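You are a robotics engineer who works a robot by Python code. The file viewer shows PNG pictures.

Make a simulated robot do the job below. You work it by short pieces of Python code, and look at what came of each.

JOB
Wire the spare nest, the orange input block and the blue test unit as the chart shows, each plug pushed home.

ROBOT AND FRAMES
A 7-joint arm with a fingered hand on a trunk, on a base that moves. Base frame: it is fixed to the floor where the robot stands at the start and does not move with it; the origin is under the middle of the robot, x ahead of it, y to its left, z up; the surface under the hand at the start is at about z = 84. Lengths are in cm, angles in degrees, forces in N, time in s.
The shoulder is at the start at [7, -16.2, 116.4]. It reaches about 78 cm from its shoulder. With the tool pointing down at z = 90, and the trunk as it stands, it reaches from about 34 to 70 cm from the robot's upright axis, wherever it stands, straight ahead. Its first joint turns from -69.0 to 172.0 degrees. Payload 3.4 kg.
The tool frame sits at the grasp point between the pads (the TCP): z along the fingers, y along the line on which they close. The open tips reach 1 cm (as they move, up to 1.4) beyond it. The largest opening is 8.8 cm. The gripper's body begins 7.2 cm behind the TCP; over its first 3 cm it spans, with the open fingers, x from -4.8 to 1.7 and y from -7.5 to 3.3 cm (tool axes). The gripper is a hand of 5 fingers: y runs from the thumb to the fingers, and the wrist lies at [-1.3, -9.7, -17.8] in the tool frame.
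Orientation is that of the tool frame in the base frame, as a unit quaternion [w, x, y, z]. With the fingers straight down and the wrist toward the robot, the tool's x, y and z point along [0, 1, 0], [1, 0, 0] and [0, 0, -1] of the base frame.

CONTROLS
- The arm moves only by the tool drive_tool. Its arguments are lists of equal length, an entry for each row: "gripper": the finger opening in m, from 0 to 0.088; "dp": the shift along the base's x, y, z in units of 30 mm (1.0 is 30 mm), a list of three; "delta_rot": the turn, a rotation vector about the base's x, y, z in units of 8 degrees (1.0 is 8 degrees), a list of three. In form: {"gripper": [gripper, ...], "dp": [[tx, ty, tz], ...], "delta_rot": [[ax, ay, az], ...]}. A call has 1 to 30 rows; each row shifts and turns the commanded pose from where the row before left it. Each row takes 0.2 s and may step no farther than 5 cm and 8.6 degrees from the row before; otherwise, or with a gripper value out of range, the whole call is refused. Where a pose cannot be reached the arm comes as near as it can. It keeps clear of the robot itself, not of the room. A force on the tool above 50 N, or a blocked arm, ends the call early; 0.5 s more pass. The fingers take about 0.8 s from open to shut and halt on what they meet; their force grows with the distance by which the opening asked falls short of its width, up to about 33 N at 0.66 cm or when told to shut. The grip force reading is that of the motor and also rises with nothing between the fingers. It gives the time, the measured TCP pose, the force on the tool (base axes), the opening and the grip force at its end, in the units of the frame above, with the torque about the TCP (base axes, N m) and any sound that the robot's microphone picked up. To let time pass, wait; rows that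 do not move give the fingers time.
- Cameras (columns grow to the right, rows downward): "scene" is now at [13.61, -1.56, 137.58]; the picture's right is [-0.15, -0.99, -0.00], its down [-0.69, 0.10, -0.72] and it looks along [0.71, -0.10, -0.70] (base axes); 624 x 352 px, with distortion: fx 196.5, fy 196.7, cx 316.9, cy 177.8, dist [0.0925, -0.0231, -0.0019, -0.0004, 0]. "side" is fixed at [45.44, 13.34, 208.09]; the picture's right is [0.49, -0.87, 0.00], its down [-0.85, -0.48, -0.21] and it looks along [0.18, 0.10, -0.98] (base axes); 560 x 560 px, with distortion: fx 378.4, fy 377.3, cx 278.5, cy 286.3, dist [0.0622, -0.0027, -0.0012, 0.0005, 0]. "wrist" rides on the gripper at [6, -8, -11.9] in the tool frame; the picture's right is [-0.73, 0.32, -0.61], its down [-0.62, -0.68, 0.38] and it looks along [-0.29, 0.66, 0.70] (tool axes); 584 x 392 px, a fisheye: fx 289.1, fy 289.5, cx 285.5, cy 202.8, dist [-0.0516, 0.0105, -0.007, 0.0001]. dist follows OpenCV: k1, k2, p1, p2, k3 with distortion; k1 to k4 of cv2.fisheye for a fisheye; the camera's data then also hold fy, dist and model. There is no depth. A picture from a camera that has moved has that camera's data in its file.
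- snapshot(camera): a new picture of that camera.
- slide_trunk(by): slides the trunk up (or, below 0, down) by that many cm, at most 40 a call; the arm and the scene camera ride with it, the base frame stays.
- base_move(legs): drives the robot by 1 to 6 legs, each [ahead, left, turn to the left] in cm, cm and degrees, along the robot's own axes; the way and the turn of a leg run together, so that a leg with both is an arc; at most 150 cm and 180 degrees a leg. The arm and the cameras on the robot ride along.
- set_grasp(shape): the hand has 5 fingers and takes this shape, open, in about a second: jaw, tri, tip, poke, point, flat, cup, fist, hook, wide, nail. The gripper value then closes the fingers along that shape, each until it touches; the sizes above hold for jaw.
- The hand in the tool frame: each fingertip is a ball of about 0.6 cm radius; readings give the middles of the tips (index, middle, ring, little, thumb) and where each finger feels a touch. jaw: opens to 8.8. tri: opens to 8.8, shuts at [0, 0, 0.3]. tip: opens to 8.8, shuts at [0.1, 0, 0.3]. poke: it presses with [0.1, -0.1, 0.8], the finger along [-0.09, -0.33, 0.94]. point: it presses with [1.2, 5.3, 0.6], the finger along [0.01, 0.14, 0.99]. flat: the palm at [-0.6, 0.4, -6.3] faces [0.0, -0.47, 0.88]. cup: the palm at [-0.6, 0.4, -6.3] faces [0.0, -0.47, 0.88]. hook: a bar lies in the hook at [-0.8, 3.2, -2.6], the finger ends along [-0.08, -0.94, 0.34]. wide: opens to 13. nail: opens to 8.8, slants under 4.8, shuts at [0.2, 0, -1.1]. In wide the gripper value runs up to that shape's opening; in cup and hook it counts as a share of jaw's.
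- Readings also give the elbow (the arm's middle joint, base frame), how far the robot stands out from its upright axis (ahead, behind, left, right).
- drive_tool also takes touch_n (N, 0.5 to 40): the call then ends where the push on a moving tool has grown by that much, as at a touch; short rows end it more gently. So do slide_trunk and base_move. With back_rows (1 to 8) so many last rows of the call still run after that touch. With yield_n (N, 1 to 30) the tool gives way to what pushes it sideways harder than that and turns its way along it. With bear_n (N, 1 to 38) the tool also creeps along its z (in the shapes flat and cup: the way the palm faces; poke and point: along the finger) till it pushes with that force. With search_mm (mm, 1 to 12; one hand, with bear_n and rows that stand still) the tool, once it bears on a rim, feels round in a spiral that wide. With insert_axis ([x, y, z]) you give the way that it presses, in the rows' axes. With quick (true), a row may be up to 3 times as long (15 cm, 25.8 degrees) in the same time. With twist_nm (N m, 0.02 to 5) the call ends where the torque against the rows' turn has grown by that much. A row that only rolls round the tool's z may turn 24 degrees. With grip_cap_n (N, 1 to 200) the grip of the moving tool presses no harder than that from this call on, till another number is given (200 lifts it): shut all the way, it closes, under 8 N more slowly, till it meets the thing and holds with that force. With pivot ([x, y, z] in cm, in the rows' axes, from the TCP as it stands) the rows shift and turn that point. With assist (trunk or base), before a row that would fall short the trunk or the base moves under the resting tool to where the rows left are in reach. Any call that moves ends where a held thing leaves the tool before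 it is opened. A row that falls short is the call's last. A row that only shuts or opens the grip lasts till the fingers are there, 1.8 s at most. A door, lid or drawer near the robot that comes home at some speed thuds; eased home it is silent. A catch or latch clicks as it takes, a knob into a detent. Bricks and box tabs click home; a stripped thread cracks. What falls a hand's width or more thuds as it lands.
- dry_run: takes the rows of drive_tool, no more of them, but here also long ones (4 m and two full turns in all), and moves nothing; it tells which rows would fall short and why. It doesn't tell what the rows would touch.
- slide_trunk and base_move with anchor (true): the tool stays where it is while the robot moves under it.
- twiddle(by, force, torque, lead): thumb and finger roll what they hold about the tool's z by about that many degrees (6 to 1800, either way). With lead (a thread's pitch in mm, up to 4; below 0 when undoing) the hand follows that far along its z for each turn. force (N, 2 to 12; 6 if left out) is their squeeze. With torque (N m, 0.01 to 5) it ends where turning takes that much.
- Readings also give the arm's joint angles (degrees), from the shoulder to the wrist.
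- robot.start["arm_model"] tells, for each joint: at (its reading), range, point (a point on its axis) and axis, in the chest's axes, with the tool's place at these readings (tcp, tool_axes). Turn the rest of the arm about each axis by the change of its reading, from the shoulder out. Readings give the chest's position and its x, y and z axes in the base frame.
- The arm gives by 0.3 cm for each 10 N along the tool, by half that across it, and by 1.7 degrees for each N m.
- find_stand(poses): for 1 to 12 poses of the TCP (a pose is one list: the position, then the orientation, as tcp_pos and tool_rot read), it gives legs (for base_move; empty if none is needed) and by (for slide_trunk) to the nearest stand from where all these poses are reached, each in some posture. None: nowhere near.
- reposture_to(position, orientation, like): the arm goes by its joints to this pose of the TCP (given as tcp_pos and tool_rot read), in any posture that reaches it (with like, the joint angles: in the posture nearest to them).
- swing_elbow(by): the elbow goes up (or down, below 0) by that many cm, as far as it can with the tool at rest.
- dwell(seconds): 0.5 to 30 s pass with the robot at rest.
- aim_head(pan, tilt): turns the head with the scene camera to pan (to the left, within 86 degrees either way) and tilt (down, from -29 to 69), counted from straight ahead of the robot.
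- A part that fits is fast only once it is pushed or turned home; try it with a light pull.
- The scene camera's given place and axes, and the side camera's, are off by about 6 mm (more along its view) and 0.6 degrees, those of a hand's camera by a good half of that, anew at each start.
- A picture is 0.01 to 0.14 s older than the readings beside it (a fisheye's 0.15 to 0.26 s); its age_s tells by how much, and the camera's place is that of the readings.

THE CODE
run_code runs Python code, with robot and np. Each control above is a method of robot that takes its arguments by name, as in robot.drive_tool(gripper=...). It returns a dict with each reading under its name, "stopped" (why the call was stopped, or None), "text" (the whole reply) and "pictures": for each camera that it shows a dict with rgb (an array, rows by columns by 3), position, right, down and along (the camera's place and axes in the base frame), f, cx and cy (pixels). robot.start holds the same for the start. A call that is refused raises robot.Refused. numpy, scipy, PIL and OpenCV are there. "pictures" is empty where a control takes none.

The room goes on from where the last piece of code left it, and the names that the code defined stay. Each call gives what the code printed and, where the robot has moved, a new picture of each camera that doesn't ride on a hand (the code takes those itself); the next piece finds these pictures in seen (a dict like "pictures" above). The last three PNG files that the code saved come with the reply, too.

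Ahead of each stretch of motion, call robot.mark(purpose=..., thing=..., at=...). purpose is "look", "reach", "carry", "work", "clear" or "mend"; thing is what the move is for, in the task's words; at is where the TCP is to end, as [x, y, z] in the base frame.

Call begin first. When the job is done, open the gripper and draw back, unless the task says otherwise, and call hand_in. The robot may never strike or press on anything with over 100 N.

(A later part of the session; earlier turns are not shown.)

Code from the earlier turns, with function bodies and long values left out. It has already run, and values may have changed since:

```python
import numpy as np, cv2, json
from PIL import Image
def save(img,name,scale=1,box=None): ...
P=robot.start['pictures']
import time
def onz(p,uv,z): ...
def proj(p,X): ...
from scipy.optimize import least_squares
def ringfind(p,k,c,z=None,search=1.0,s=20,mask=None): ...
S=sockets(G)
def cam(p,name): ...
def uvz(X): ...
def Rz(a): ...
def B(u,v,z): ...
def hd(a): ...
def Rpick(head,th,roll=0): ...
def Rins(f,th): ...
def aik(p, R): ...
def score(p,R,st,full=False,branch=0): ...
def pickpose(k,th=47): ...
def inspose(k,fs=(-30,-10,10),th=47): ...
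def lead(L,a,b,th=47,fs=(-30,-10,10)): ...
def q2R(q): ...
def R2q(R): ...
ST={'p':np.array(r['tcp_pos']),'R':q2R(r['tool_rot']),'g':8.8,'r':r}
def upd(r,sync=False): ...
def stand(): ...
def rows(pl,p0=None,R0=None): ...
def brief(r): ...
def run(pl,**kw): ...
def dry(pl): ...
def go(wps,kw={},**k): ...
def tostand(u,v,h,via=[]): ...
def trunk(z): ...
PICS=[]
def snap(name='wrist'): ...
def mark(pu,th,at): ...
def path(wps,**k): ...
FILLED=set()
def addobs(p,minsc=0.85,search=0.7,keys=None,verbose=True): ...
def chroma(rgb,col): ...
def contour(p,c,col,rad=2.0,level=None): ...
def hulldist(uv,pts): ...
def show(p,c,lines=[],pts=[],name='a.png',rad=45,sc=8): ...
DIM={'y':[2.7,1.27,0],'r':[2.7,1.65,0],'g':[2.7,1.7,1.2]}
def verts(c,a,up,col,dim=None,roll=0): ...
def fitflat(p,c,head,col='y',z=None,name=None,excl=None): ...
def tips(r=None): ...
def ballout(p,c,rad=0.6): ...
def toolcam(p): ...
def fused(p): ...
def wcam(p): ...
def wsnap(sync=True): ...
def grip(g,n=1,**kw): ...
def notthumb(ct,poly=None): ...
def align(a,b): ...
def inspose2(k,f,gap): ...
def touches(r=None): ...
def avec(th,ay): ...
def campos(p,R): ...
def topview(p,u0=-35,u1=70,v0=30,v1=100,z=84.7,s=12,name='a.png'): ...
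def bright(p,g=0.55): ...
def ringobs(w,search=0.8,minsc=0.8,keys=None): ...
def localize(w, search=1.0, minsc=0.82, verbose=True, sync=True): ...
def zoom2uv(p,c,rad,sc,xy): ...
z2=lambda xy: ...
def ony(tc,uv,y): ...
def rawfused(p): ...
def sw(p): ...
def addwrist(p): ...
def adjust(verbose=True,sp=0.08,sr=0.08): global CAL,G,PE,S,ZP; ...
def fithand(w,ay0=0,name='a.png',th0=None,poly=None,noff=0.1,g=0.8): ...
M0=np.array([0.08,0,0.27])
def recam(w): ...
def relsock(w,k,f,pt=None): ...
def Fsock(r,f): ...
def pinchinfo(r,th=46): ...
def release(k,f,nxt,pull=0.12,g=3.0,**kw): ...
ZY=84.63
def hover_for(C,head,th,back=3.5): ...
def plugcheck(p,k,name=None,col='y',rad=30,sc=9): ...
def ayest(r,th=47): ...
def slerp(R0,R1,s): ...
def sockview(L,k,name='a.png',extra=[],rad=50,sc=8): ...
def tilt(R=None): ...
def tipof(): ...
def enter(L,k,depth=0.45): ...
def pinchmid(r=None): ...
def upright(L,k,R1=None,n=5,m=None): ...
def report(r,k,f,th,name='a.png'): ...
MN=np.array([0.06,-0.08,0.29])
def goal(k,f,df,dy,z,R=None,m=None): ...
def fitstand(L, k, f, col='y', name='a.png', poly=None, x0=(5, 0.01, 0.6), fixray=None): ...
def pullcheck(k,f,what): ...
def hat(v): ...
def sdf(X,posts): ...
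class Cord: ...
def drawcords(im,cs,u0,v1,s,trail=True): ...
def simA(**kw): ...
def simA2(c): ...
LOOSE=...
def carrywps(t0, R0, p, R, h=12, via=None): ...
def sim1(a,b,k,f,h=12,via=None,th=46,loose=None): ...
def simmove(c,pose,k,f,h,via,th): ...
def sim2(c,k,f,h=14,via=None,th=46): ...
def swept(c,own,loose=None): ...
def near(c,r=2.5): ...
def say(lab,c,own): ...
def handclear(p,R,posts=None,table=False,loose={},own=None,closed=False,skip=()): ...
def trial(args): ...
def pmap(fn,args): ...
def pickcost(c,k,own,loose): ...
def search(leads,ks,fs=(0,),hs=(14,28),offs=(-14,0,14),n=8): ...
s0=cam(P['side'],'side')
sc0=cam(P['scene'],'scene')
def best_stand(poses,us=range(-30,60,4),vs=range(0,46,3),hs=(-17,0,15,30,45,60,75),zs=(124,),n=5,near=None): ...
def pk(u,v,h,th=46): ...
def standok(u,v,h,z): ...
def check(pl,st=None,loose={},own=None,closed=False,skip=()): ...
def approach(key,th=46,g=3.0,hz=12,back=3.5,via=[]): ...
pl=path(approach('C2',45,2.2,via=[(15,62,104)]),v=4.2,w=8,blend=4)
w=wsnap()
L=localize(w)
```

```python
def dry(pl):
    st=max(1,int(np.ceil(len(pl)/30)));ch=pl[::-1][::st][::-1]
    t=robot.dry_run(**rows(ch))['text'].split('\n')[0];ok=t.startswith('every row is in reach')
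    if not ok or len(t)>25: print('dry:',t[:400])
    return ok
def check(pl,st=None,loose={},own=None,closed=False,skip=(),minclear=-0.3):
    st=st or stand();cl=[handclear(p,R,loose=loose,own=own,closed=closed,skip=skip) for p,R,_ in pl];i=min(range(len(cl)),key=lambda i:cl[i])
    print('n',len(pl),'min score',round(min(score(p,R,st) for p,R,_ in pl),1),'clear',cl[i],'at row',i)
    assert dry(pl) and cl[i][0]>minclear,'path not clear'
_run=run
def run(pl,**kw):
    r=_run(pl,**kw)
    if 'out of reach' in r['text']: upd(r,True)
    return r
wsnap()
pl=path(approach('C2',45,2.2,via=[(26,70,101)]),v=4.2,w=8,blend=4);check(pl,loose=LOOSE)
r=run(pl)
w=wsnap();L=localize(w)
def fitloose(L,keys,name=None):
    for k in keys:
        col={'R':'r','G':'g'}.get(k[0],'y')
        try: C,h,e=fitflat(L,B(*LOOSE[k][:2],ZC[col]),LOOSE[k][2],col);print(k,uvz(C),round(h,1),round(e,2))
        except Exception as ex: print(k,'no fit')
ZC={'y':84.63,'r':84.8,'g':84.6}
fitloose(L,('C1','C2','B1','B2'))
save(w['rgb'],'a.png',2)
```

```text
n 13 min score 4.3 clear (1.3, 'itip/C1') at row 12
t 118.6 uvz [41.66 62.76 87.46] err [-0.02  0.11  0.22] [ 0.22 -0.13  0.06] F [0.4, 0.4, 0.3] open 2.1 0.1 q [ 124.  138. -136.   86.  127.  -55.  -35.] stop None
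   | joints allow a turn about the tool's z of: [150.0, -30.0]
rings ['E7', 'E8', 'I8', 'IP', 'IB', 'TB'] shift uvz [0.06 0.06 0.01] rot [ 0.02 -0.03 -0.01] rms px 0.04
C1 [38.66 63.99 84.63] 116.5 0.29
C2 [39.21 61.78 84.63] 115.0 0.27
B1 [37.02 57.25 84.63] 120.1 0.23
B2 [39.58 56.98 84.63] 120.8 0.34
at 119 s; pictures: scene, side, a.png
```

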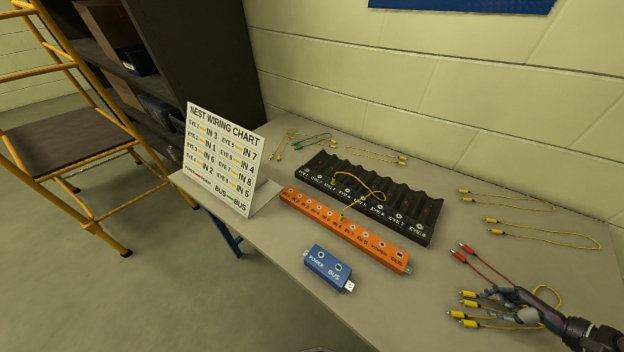

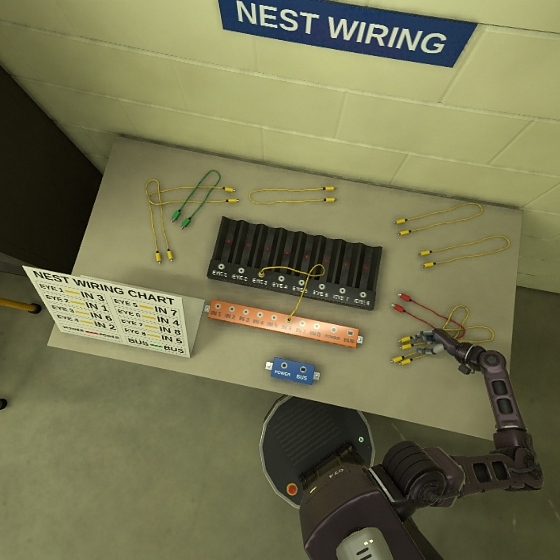

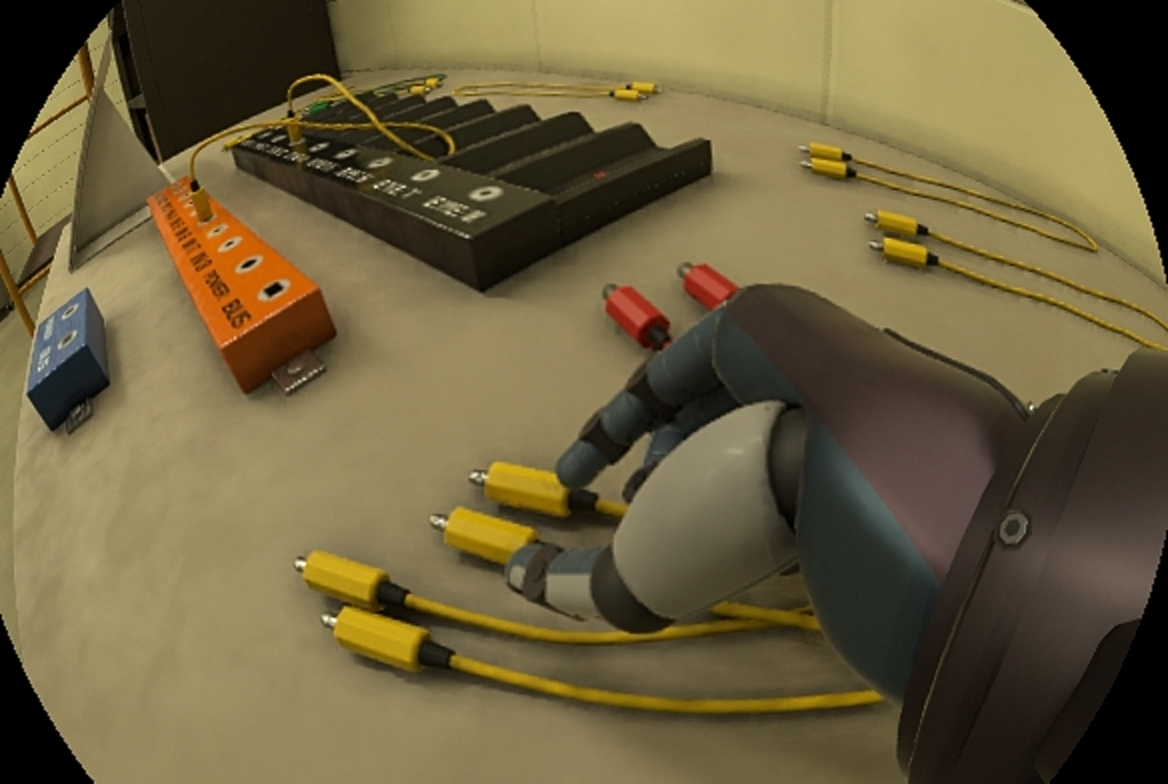

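```python
LOOSE.update({'C1':(38.66,63.99,116.5),'C2':(39.21,61.78,115),'B1':(37.02,57.25,120),'B2':(39.58,56.98,121)})
ZT=84.74   # height of the tips' middle when they stand on the table
def pickpt(key,th,da=0,dy=0,dz=0,head=None):
    u,v,h=LOOSE[key];R=Rpick(h if head is None else head,th);return B(u,v,ZT+dz)+hd(h)*da+R[:,1]*dy-R@MN,R
R=pickpt('C2',45)[1];q=lambda *a:pickpt('C2',45,*a)[0]
pl=[(q(-2.7,-0.1,1.9),R,1.0),(q(-3.0,-0.12,1.0),R,1.0),(q(-3.1,-0.12,0.4),R,1.0),(q(-3.1,-0.1,0.15),R,1.0),(q(-3.05,0.1,0.15),R,2.7),(q(-2.8,0.3,0.15),R,2.7),(q(-2.1,0.35,0.15),R,2.7),(q(-1.3,0.3,0.15),R,2.7),(q(-0.6,0.15,0.15),R,2.7),(q(-0.15,0,0.15),R,2.7),(q(0,0,0.15),R,2.7)]
r=run(pl)
w=wsnap();L=localize(w);fitloose(L,('C1','C2'))
show(toolcam(w),M0,[],[proj(toolcam(w),MN)],'a.png',rad=70,sc=5);
```

```text
t 121.1 uvz [39.62 61.96 85.  ] err [ 0.07 -0.21 -0.05] [-0.21  0.25 -0.04] F [0.2, 0.3, 0.0] open 2.37 0.0 q [ 127.  140. -141.   88.  124.  -50.  -34.] stop None
   | joints allow a turn about the tool's z of: [40.0, -30.0]
rings ['E6', 'E7', 'E8', 'I7', 'I8', 'IP', 'IB', 'TB'] shift uvz [ 0.05  0.06 -0.05] rot [-0.   -0.03 -0.02] rms px 0.07
C1 [36.47 64.54 84.63] 114.4 1.23
C2 [39.16 61.76 84.63] 115.3 0.65
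at 121 s; pictures: scene, side, a.png
```

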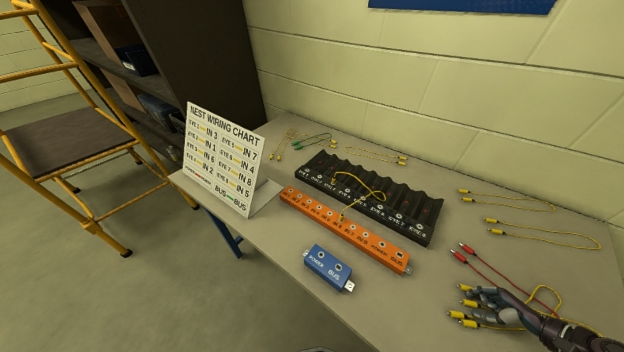

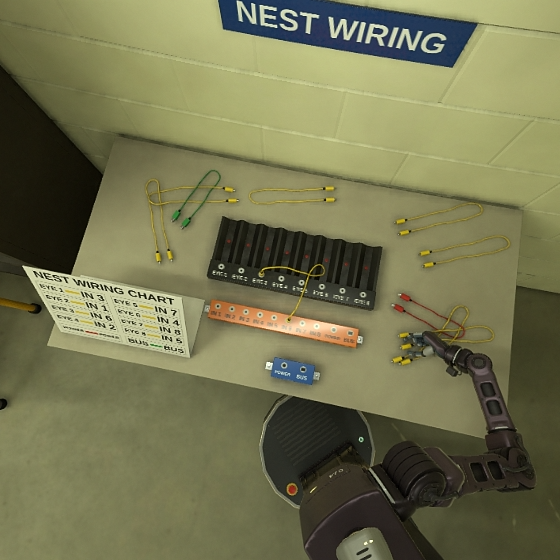

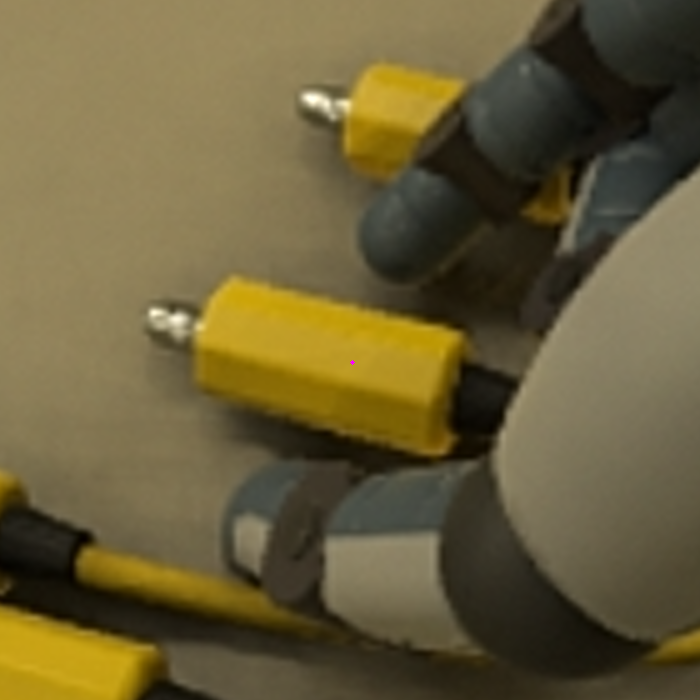

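```python
def grasp(key,th,what,g,cap=5,lift=True):
    p,R=pickpt(key,th);p[2]=ST['p'][2];p0=ST['p'].copy()
    r=run([(p,R,g),(p,R,g)]+[(p,R,0)]*5,bear_n=3,insert_axis=[0,0,-1],grip_cap_n=cap);pinchinfo(r,th)
    return r
LOOSE['C2']=(39.16,61.76,115.2);LOOSE['C1']=(37.0,64.6,114)
r=grasp('C2',45,'',2.7)
p=ST['p'].copy();R=ST['R']
mark('carry','first plug of the yellow lead to EYE 8',S['E8']+[0,0,4])
r=run([(p+[0,0,z],R,0) for z in (0,0.3,0.9,1.7,2.6)]);pinchinfo(r,45)
w=wsnap();H={'c':M0.copy(),'a':avec(45,0),'col':'y'};print(ayest(r,45));x=fithand(w,np.mean(ayest(r,45)),'a.png')
o1=[trial(('C2','C1','E8',f,h,o)) for f in (-15,15) for h,o in ((14,0),(20,0),(20,6),(26,0))]
for o in sorted(o1): print(o)
```

```text
t 123.3 uvz [39.32 61.79 84.94] err [-0.15 -0.01 -0.02] [-0.03  0.18 -0.09] F [0.8, 0.4, 4.7] open 0.67 3.3 q [ 127.  140. -142.   88.  124.  -50.  -34.] stop None
   | mean force: [0.13, 0.05, 2.57]
   | touch: [[0.06, 0.69, 0.49], -, -, -, [-0.04, -1.14, 0.6]]
   | joints allow a turn about the tool's z of: [40.0, -30.0]
   index centre f 0.08 y 0.91 a 0.04 contact-centre f 0.08 y -0.22 a 0.10
   thumb centre f -0.01 y -1.29 a 0.06 contact-centre f 0.33 y 0.15 a 0.09
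t 125.6 uvz [39.19 61.78 87.41] err [-0.05  0.12 -0.13] [ 0.25 -0.23 -0.14] F [0.0, 1.0, -0.6] open 0.66 3.0 q [ 123.  140. -138.   93.  124.  -49.  -30.] stop None
   | touch: [[0.04, 0.46, 0.4], -, -, -, [0.02, -0.8, 0.36]]
   | joints allow a turn about the tool's z of: [40.0, -40.0]
   index centre f 0.10 y 1.00 a 0.13 contact-centre f 0.02 y -0.54 a -0.06
   thumb centre f -0.01 y -1.29 a 0.06 contact-centre f 0.12 y 0.49 a -0.04
[np.float64(-1.768618578870985), np.float64(-1.9285206253644833)]
in hand c [-0.12 -0.15  0.36] theta 46.4 ay -1.8 W 1.31 tip [ 1.52 -0.22  1.92] res 0.19
(6.3, ('C2', 'C1', 'E8', 15, 14, 0), [30.0, 62.0], 177, [33.0, 89.0, 84.0], ['R1', 'R2'])
(6.5, ('C2', 'C1', 'E8', -15, 14, 0), [29.0, 62.0], 173, [34.0, 89.0, 84.0], ['R1', 'R2'])
(8.1, ('C2', 'C1', 'E8', -15, 20, 0), [31.0, 63.0], -176, [30.0, 91.0, 84.0], ['R1', 'R2'])
(8.1, ('C2', 'C1', 'E8', -15, 26, 0), [32.0, 65.0], -166, [27.0, 92.0, 84.0], ['R2'])
(9.1, ('C2', 'C1', 'E8', 15, 20, 6), [33.0, 64.0], -165, [27.0, 91.0, 84.0], ['R1', 'R2'])
(9.1, ('C2', 'C1', 'E8', 15, 26, 0), [32.0, 64.0], -163, [27.0, 91.0, 84.0], ['R2'])
(9.2, ('C2', 'C1', 'E8', -15, 20, 6), [33.0, 65.0], -169, [29.0, 92.0, 84.0], ['R1', 'R2'])
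(9.6, ('C2', 'C1', 'E8', 15, 20, 0), [30.0, 63.0], -171, [27.0, 91.0, 84.0], ['R1', 'R2'])
at 126 s; pictures: scene, side, a.png
```

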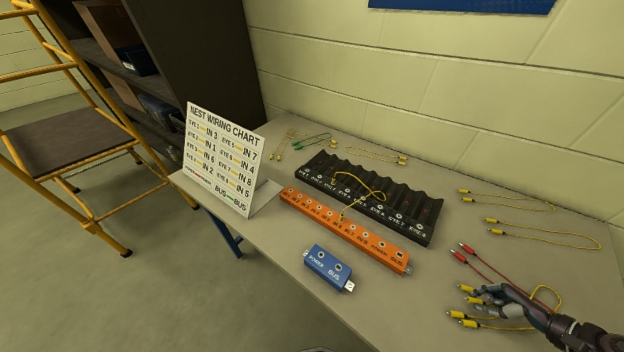

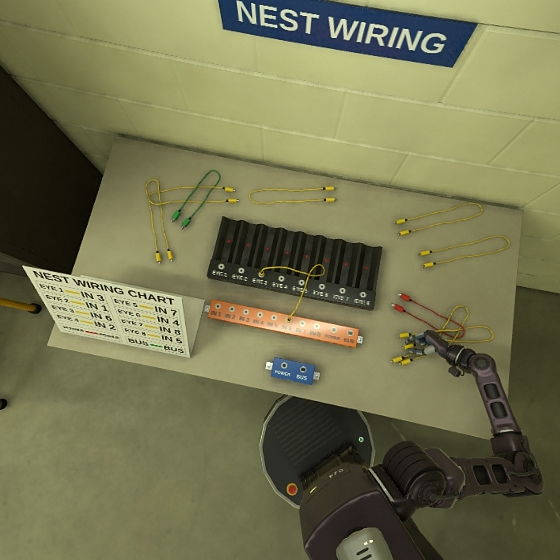

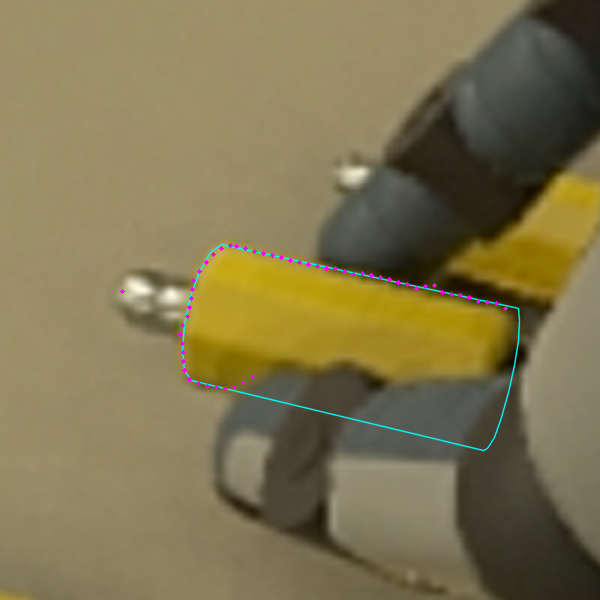

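```python
def hoverpose(k,f,gap,th):
    R=Rins(f,th);return S[k]+[0,0,gap]-R@tipof(),R
def carry(k,f,th,what,h=12,via=None,gap=1.0,v=3.4,name='a.png'):
    p,R=hoverpose(k,f,gap,th);pl=path(carrywps(ST['p'],ST['R'],p,R,h,via),v=v,w=7.5,blend=4)
    check(pl,closed=True);print('clear at home',handclear(p-[0,0,gap+1.1],R,closed=True))
    mark('carry',what,p);r=run(pl);return measure(r,k,f,th,name)
def measure(r,k,f,th,name='a.png'):
    pinchinfo(r,th);w=wsnap();L=localize(w);e=ayest(r,th);x=fithand(w,np.mean(e),None)
    print('ay',np.round(e,1),'tip rel socket',relsock(L,k,f,tipof()),'tilt %.1f'%tilt())
    if name:
        tc=toolcam(L);V=proj(tc,verts(H['c'],H['a'],np.cross(H['a'],[0,1.,0]),H['col'],[DIM[H['col']][0]+.05,x[5],DIM[H['col']][2]]))
        show(bright(tc,0.65),M0+H['a']*1.2,[hulldist(V,np.zeros((1,2)))[1]],[proj(tc,tipof()),proj(L,S[k])],name,rad=55,sc=6)
    return L
L=carry('E8',5,46,'first plug of the yellow lead to EYE 8',h=24)
```

```text
n 22 min score 12.5 clear (2.5, 'itip/2') at row 21
clear at home (0.4, 'itip/2')
t 130.6 uvz [22.62 74.68 90.62] err [-0.06 -0.24  0.04] [-0.17 -0.17 -0.45] F [0.4, -1.5, 0.6] open 0.66 2.8 q [ 103.   88. -148.  112.  -32.  -21.   57.] stop None
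   | touch: [[0.11, 0.51, 0.37], -, -, -, [0.14, -0.79, 0.45]]
   | joints allow a turn about the tool's z of: [60.0, 0.0]
   index centre f 0.09 y 0.87 a 0.08 contact-centre f -0.04 y -0.36 a 0.01
   thumb centre f -0.01 y -1.29 a 0.06 contact-centre f 0.10 y 0.50 a 0.11
rings ['E4', 'E5', 'E6', 'E7', 'E8'] shift uvz [-0.04  0.02 -0.16] rot [ 0.01  0.   -0.06] rms px 0.08
in hand c [-0.14 -0.27  0.51] theta 73.9 ay 5.5 W 1.37 tip [ 2.03 -0.05  1.13] res 0.33
ay [-0.7  3.4] tip rel socket [-0.98  0.03  1.01] tilt 28.2
at 131 s; pictures: scene, side, a.png
```

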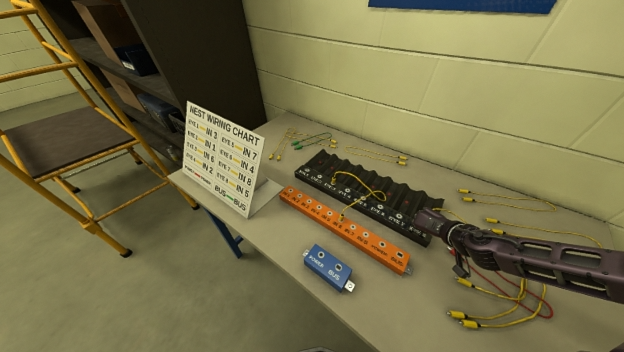

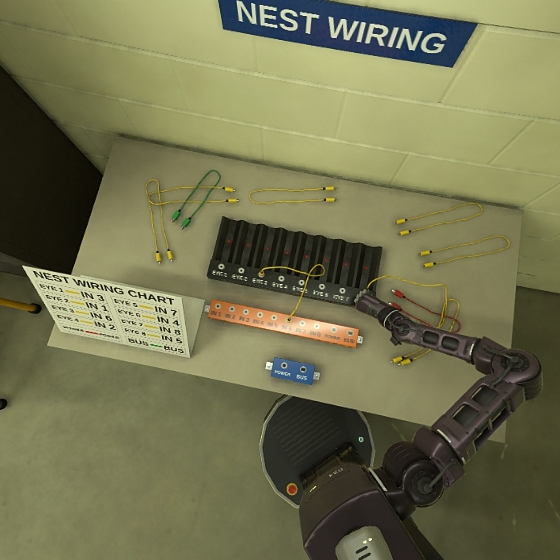

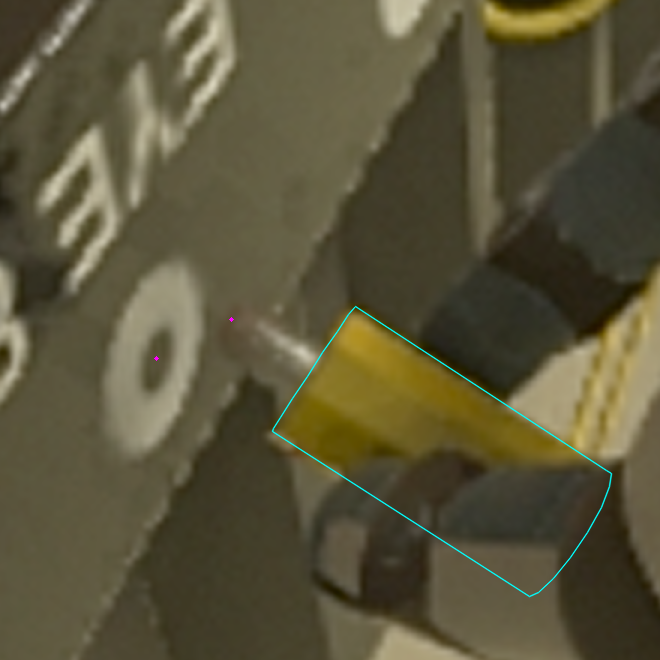

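```python
def fithand(w,ay0=0,name='a.png',th0=None,poly=None,noff=0.05,g=0.8,say=True):
    col=H['col'];tc=bright(toolcam(w),g);t=touches()
    m=(np.array(t[0])+np.array(t[4]))/2 if t and t[0] and t[4] else np.array([0.05,-0.1,0.33])
    ct=contour(tc,m,col);ct=ct[notthumb(ct,poly)];W0=DIM[col][1]+0.08
    def V(x): return proj(tc,verts(x[:3],avec(x[3],x[4]),np.cross(avec(x[3],x[4]),[0,1.,0]),col,[DIM[col][0]+0.05,x[5],DIM[col][2]]))
    def f(x):
        a=avec(x[3],x[4]);n=np.cross(a,[0,1.,0])*np.sign(x[3]);d=x[:3]-m-noff*n;ray=m-tc['position'];ray-=(ray@a)*a;ray/=np.linalg.norm(ray)
        e=hulldist(V(x),ct)[0]/0.5;e=np.sign(e)*1.5*np.sqrt(np.log1p((e/1.5)**2))
        return np.r_[e,d@ray/0.01,(x[4]-ay0)/0.2,(x[5]-W0)/0.02]
    th0=np.degrees(np.arctan2(H['a'][0],H['a'][2])) if th0 is None else th0
    ss=[least_squares(f,[m[0]+1e-3,m[1]+1e-3,m[2]+0.1,t_,ay0+1e-3,W0],jac='3-point',x_scale=[1,1,1,20,20,1]) for t_ in (th0,th0+20)];s=min(ss,key=lambda s:s.cost);x=s.x
    H['c'],H['a']=x[:3].copy(),avec(x[3],x[4])
    if say: print('in hand c',x[:3],'theta %.1f ay %.1f W %.2f'%tuple(x[3:]),'tip',tipof(),'res %.2f'%np.median(np.abs(s.fun[:-3]*.5)))
    if name: show(tc,np.array([0.4,0,0.5]),[hulldist(V(x),ct)[1]],[ct,proj(tc,tipof())],name,rad=50,sc=6)
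    return x
for ay in (0,2,5): x=fithand(L,ay,None)
sd=snap('side');sc=snap('scene')
topview(sd,15,70,45,100,s=13,name='a.png');save(sc['rgb'],'b.png',5,(400,195,570,335));save(L['rgb'],'c.png',1.6)
```

```text
in hand c [-0.21 -0.27  0.49] theta 82.4 ay 0.1 W 1.36 tip [ 2.01 -0.31  0.82] res 0.39
in hand c [-0.18 -0.28  0.48] theta 79.1 ay 2.0 W 1.36 tip [ 2.01 -0.24  0.93] res 0.38
in hand c [-0.13 -0.29  0.47] theta 74.5 ay 5.0 W 1.36 tip [ 2.01 -0.13  1.1 ] res 0.35
at 131 s; pictures: a.png, b.png, c.png
```

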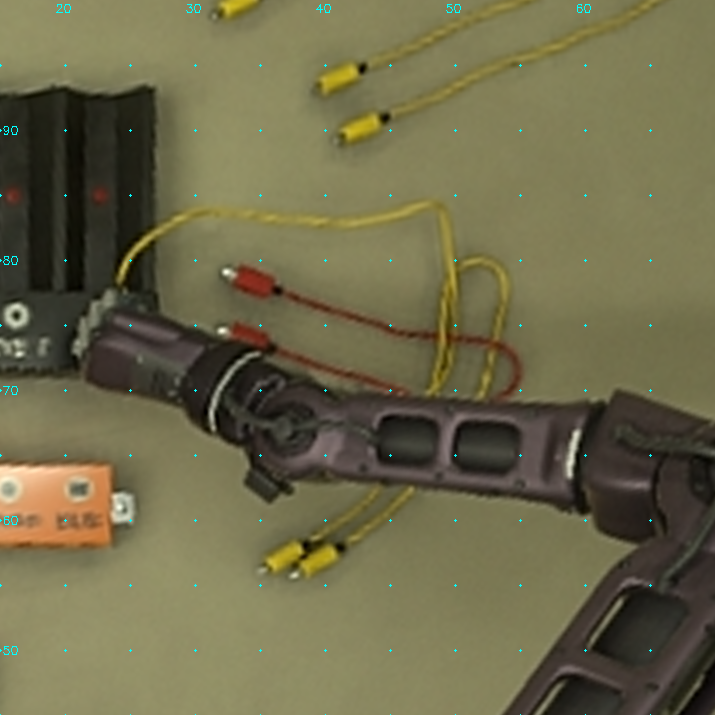

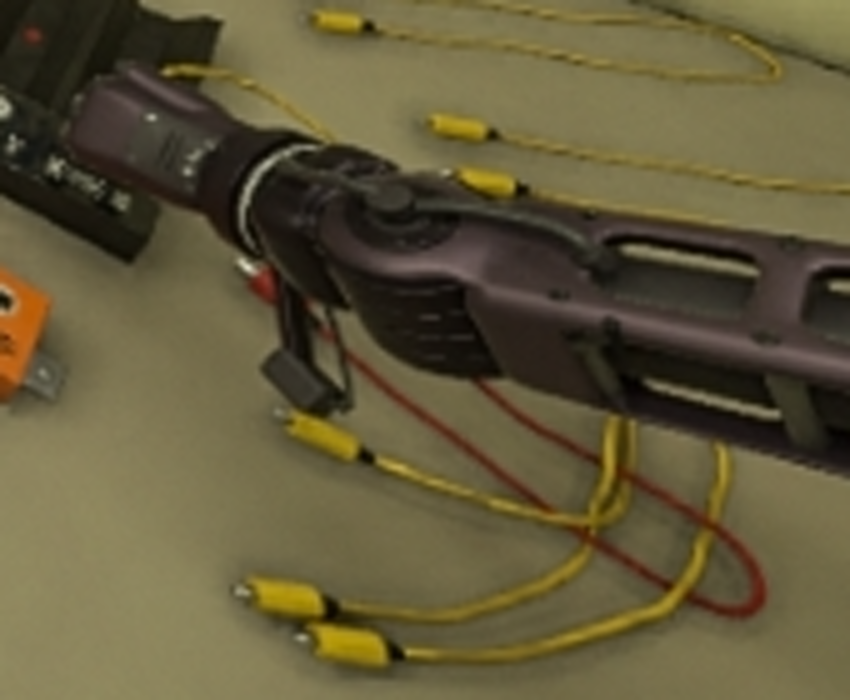

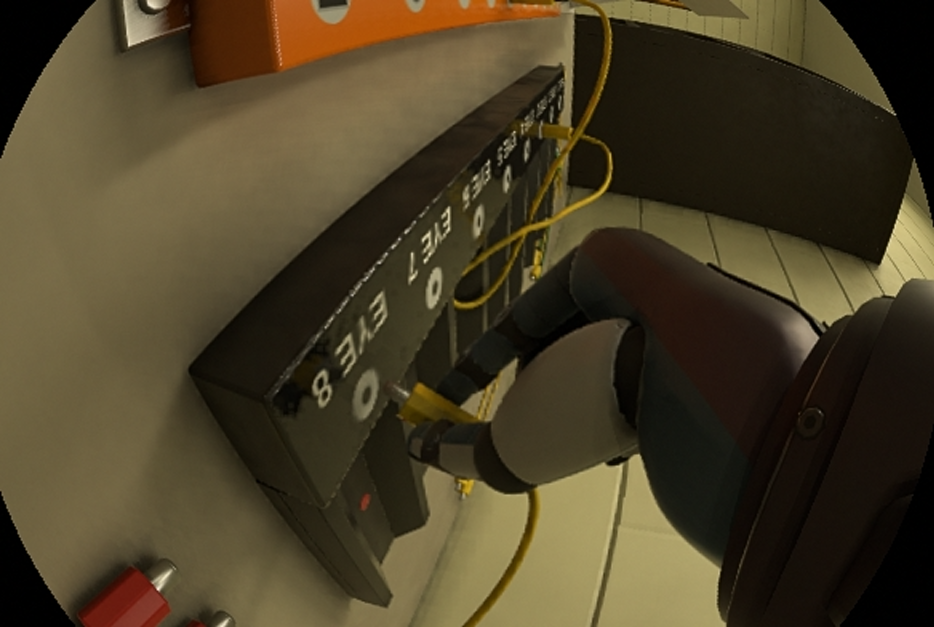

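```python
x=fithand(L,2,None)
p,R=hoverpose('E8',5,0.35,60);print(handclear(p-[0,0,1.5],R,closed=True,loose=LOOSE))
r=go([(p,R,None)],v=1,w=4,acc=0.5)
L=measure(r,'E8',5,70)
```

```text
in hand c [-0.18 -0.28  0.48] theta 79.1 ay 2.0 W 1.36 tip [ 2.01 -0.24  0.93] res 0.38
(0.2, 'itip/2')
t 132.4 uvz [22.16 75.45 89.8 ] err [0.01 0.23 0.08] [-0.11  0.05  0.16] F [-0.1, 0.9, -0.1] open 0.74 3.0 q [  88.   82. -144.  110.  -53.  -41.   71.] stop None
   | touch: [[0.11, 0.49, 0.38], -, -, -, [0.1, -0.78, 0.42]]
   | joints allow a turn about the tool's z of: [50.0, -20.0]
   index centre f 0.11 y 0.87 a 0.04 contact-centre f -0.02 y -0.38 a 0.02
   thumb centre f 0.01 y -1.29 a 0.06 contact-centre f 0.12 y 0.51 a 0.01
no rings
in hand c [-0.24 -0.27  0.48] theta 82.6 ay 0.3 W 1.34 tip [ 1.97 -0.3   0.8 ] res 0.46
ay [0.4 0.2] tip rel socket [0.   0.07 0.58] tilt 22.7
at 132 s; pictures: scene, side, a.png
```

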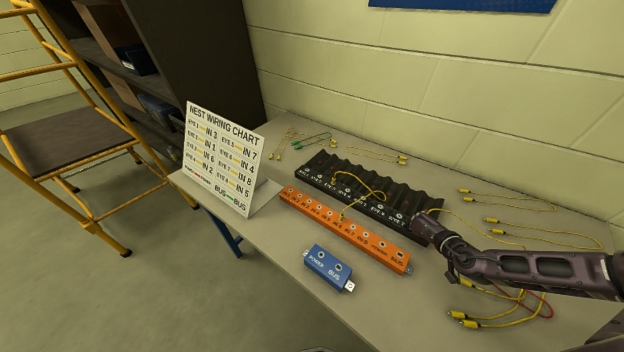

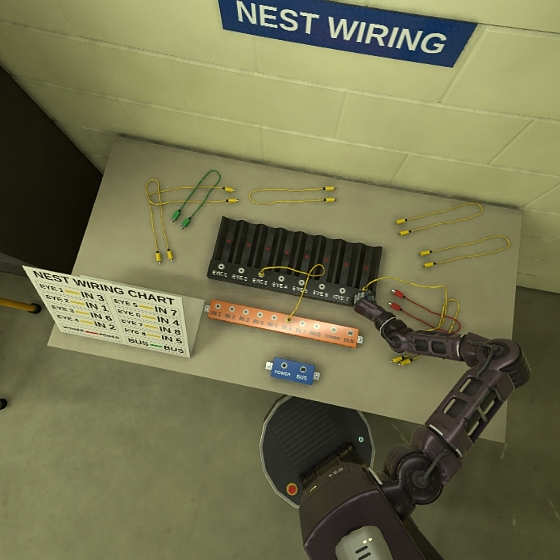

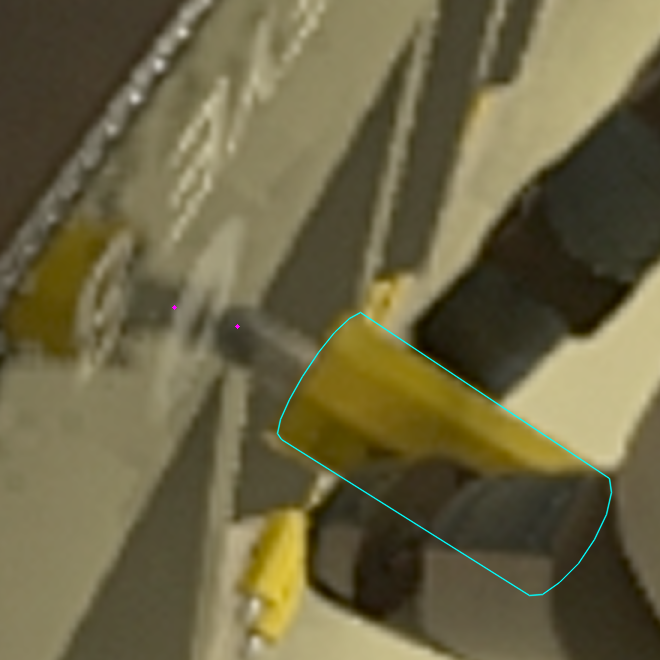

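```python
mark('work','first plug of the yellow lead into EYE 8',ST['p']-[0,0,1.2])
R=ST['R'];p=ST['p']-hd(95)*0.1+hd(5)*0.04
r=run([(p-[0,0,0.08],R,0),(p-[0,0,0.2],R,0)]);p=ST['p'].copy()
r=run([(p,R,0)]*4,bear_n=2.5,insert_axis=[0,0,-1])
L=measure(r,'E8',5,70);print(Fsock(r,5))
```

```text
t 133.1 uvz [22.38 75.43 89.77] err [-0.07 -0.06  0.12] [ 0.02 -0.09 -0.01] F [-0.3, 0.1, 1.9] open 0.73 2.9 q [  81.   82. -137.  109.  -54.  -41.   71.] stop None
   | touch: [[0.1, 0.43, 0.35], -, -, -, [-0.06, -0.69, 0.44]]
   | joints allow a turn about the tool's z of: [50.0, -20.0]
t 134.1 uvz [22.4  75.41 89.78] err [-0.08 -0.09  0.13] [ 0.02 -0.09 -0.01] F [-0.2, -0.2, 2.7] open 0.65 4.9 q [  81.   82. -137.  109.  -54.  -41.   71.] stop None
   | mean force: [0.34, 0.07, 2.89]
   | touch: [[0.1, 0.58, 0.36], -, -, -, [0.03, -0.78, 0.4]]
   | joints allow a turn about the tool's z of: [50.0, -20.0]
   index centre f 0.11 y 0.87 a 0.04 contact-centre f -0.04 y -0.29 a 0.01
   thumb centre f 0.01 y -1.18 a 0.03 contact-centre f 0.13 y 0.40 a -0.03
no rings
in hand c [-0.35 -0.21  0.47] theta 84.9 ay -1.3 W 1.35 tip [ 1.87 -0.3   0.69] res 0.45
ay [-0.4 -2.2] tip rel socket [-0.14 -0.12  0.57] tilt 25.0
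[ 0.34 -0.06  2.89]
at 134 s; pictures: scene, side, a.png
```

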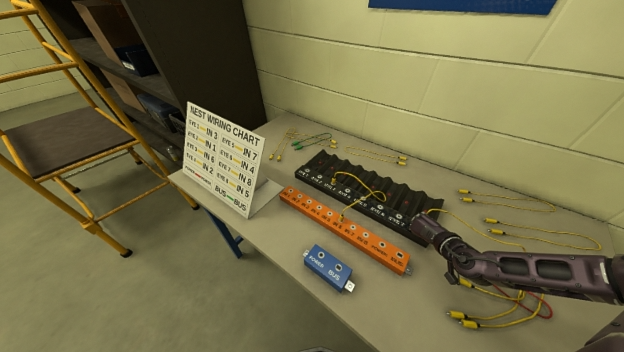

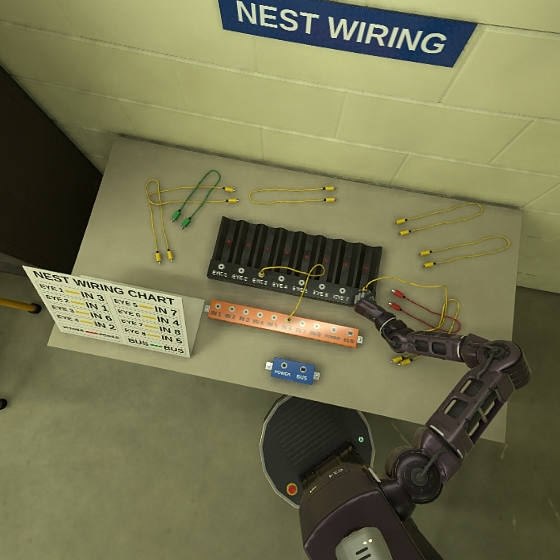

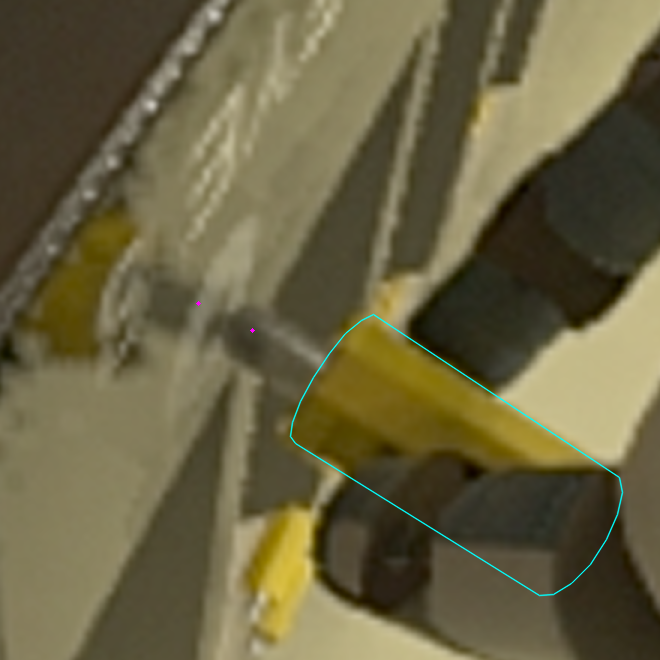

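```python
def wavg(n=5):
    ws=[wsnap(False) for i in range(n)];w=dict(ws[-1]);w['rgb']=np.round(np.mean([q['rgb'] for q in ws],0)).astype(np.uint8);return w
w=wavg();tc=toolcam(w)
print([(k,round(ringfind(w,k,S[k],search=2.0)[1],2),uvz(ringfind(w,k,S[k],search=2.0)[0]-S[k])) for k in ('E8','E7','E6','IB','IP')])
show(bright(tc,0.7),tipof(),[],[],'a.png',rad=28,sc=14);save(w['rgb'],'b.png',2);print(proj(tc,tipof()),uvz(w['position']-S['E8']))
```

```text
[('E8', 0.55, array([-0.49,  0.74,  0.  ])), ('E7', 0.85, array([-0.92,  0.75,  0.  ])), ('E6', 0.77, array([-1.39,  0.72,  0.  ])), ('IB', 0.07, array([-1.32,  2.5 ,  0.  ])), ('IP', 0.15, array([-1.32,  2.5 ,  0.  ]))]
[[245.53 241.55]] [  8.94 -12.14   3.23]
at 134 s; pictures: a.png, b.png
```

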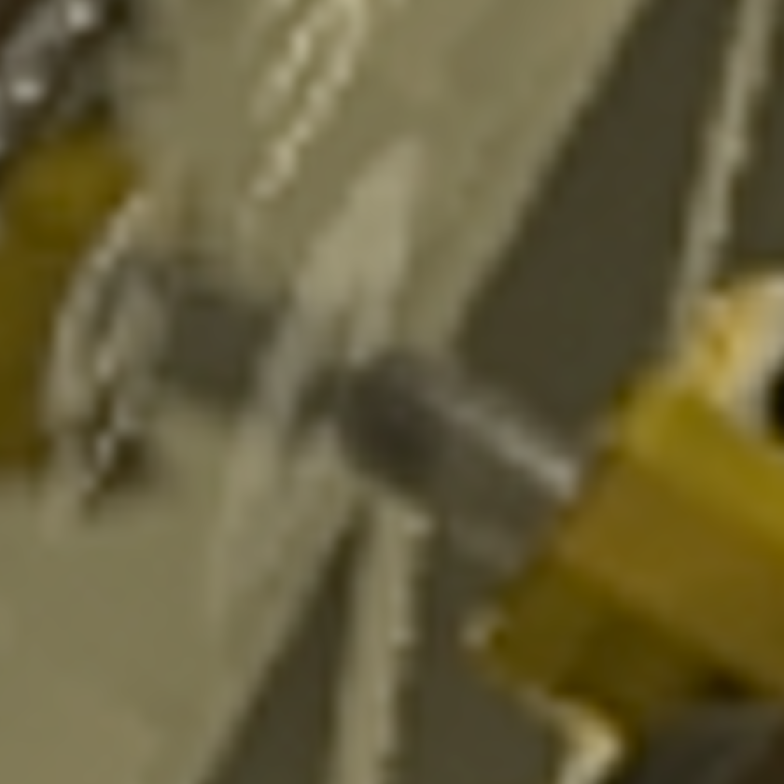

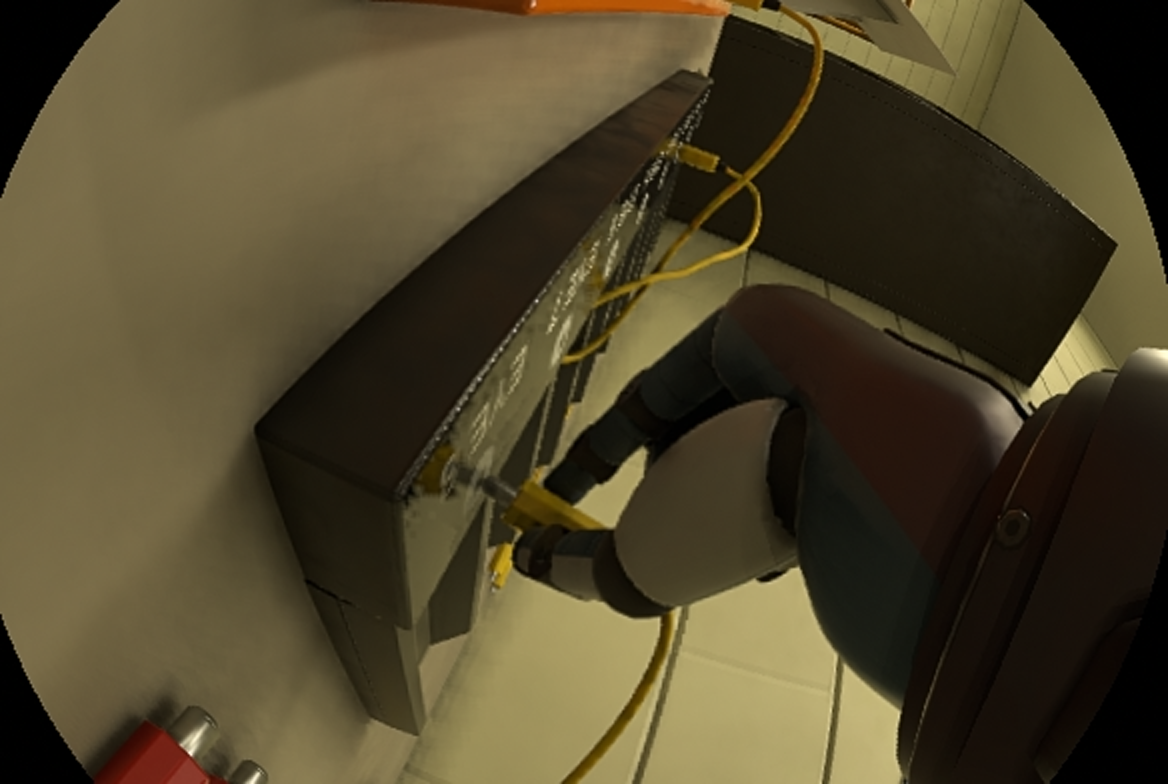

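```python
def tocam(w,k): d=w['position']-S[k];d[2]=0;return d/np.linalg.norm(d)
R=ST['R'];p=ST['p'].copy();d=tocam(w,'E8')*0.45
mark('mend','first plug of the yellow lead into EYE 8',p+d)
r=run([(p+[0,0,0.25],R,0),(p+d*0.7+[0,0,0.25],R,0),(p+d+[0,0,0.15],R,0)]);p=ST['p'].copy()
r=run([(p,R,0)]*4,bear_n=2.5,insert_axis=[0,0,-1]);print(Fsock(r,5))
w=wavg(3);tc=toolcam(w);show(bright(tc,0.7),tipof(),[],[],'a.png',rad=28,sc=10);
```

```text
t 135.2 uvz [22.71 75.21 89.86] err [0.19 0.05 0.01] [-0.03  0.04 -0.01] F [0.1, 0.4, 0.3] open 0.72 3.1 q [  78.   84. -133.  110.  -54.  -40.   69.] stop None
   | touch: [[0.13, 0.55, 0.4], -, -, -, [0.03, -0.8, 0.34]]
   | joints allow a turn about the tool's z of: [50.0, -20.0]
t 136.5 uvz [22.8  75.17 89.65] err [ 0.18 -0.05 -0.2 ] [-0.1  -0.13 -0.05] F [0.8, -0.6, 1.3] open 0.69 3.2 q [  78.   83. -133.  110.  -54.  -40.   70.] stop None
   | mean force: [0.36, 0.16, 0.37]
   | touch: [[0.16, 0.45, 0.42], -, -, -, [0.04, -0.81, 0.38]]
   | joints allow a turn about the tool's z of: [50.0, -20.0]
[0.39 0.01 0.37]
at 136 s; pictures: scene, side, a.png
```

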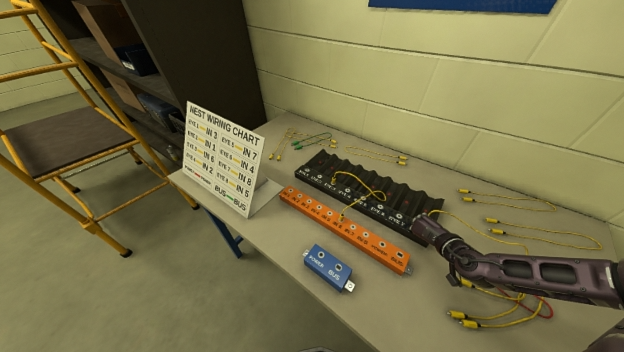

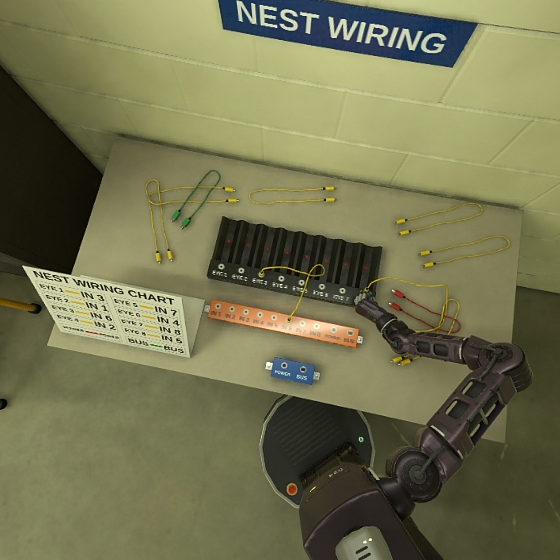

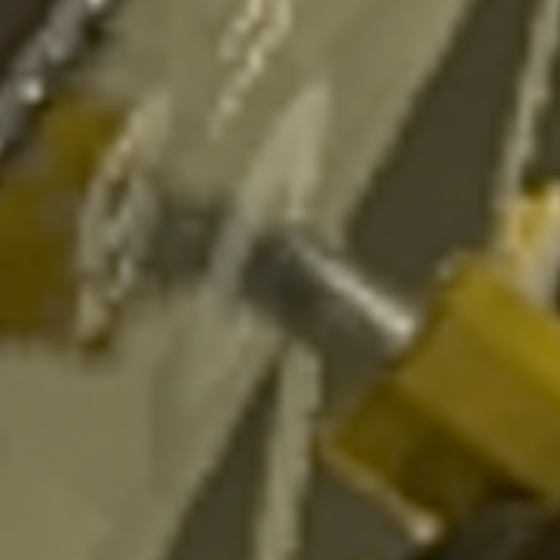

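```python
def swing(dv,R1,m,n=6,lead=1,tail=1):
    R0=ST['R'];c0=ST['p']+R0@m;pl=[]
    for s in [0]*lead+list(np.arange(1,n+1)/n)+[1]*tail:
        R=slerp(R0,R1,s);pl.append((c0+dv*s-R@m,R,0))
    return pl
mark('work','first plug of the yellow lead into EYE 8',ST['p']-[0,0,0.6])
r=run(swing(-hd(5)*0.62+hd(95)*0.17,Rins(5,50),pinchmid(),n=5,lead=2),bear_n=3.5,insert_axis=[0,0,-1])
H['a']=avec(50,0);L=report(r,'E8',5,50)
```

```text
t 138.6 uvz [22.63 74.65 89.32] err [ 0.04  0.07 -0.38] [ 0.1  -0.29  0.14] F [0.4, -0.2, -0.9] open 0.0 4.0 q [  81.   86. -131.  111.  -45.  -28.   67.] stop stopped in row 8: the held thing left the tool; the commanded pose is now the measured one
   | joints allow a turn about the tool's z of: [60.0, -10.0]
   | stopped in row 8: the held thing left the tool; the commanded pose is now the measured one
rings ['E6', 'E7', 'E8'] shift uvz [-0.07  0.01 -0.25] rot [ 0.07  0.02 -0.09] rms px 0.09
F(f,y,z) [ 0.3  -0.34 -0.9 ] pinch rel socket [ 0.07 -0.05  1.93] ay [-8.6]
at 140 s; pictures: scene, side, a.png
```

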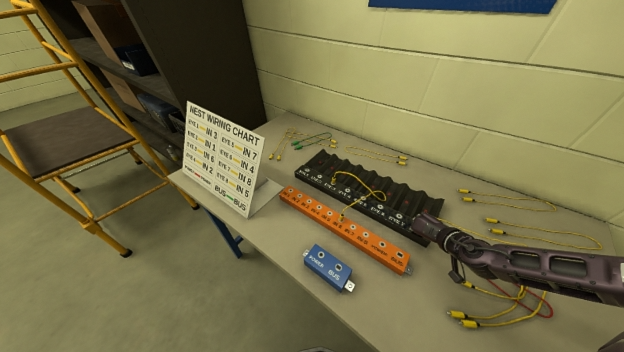

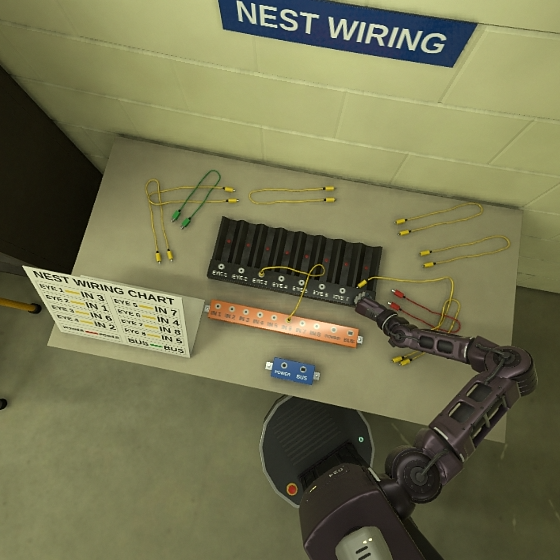

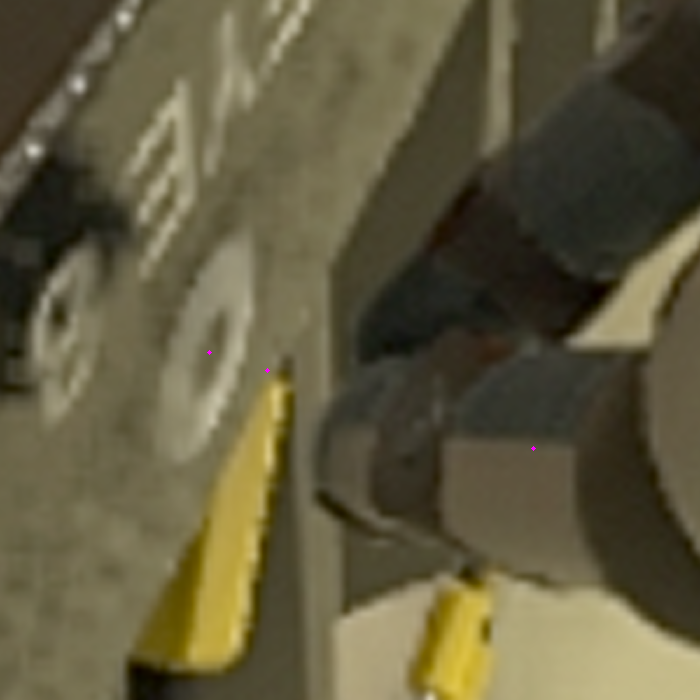

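```python
w=wavg(3);Lw=localize(w);sd=snap('side');sc=snap('scene')
a=topview(sd,12,42,66,96,z=86.3,s=20,name=None);b=show(bright(Lw,0.7),B(22.5,79,86.5),[],[],None,rad=60,sc=5)
Image.fromarray(np.hstack([a,b])).save('a.png')
topview(cam(P['side'],'side'),0,30,70,96,z=86,s=20,name='b.png');save(PICS[0]['rgb'],'c.png',6,(100,90,240,230))
```

```text
rings ['E6', 'E7', 'E8'] shift uvz [-0.05  0.01 -0.28] rot [ 0.05  0.02 -0.11] rms px 0.16
at 143 s; pictures: a.png, b.png, c.png
```

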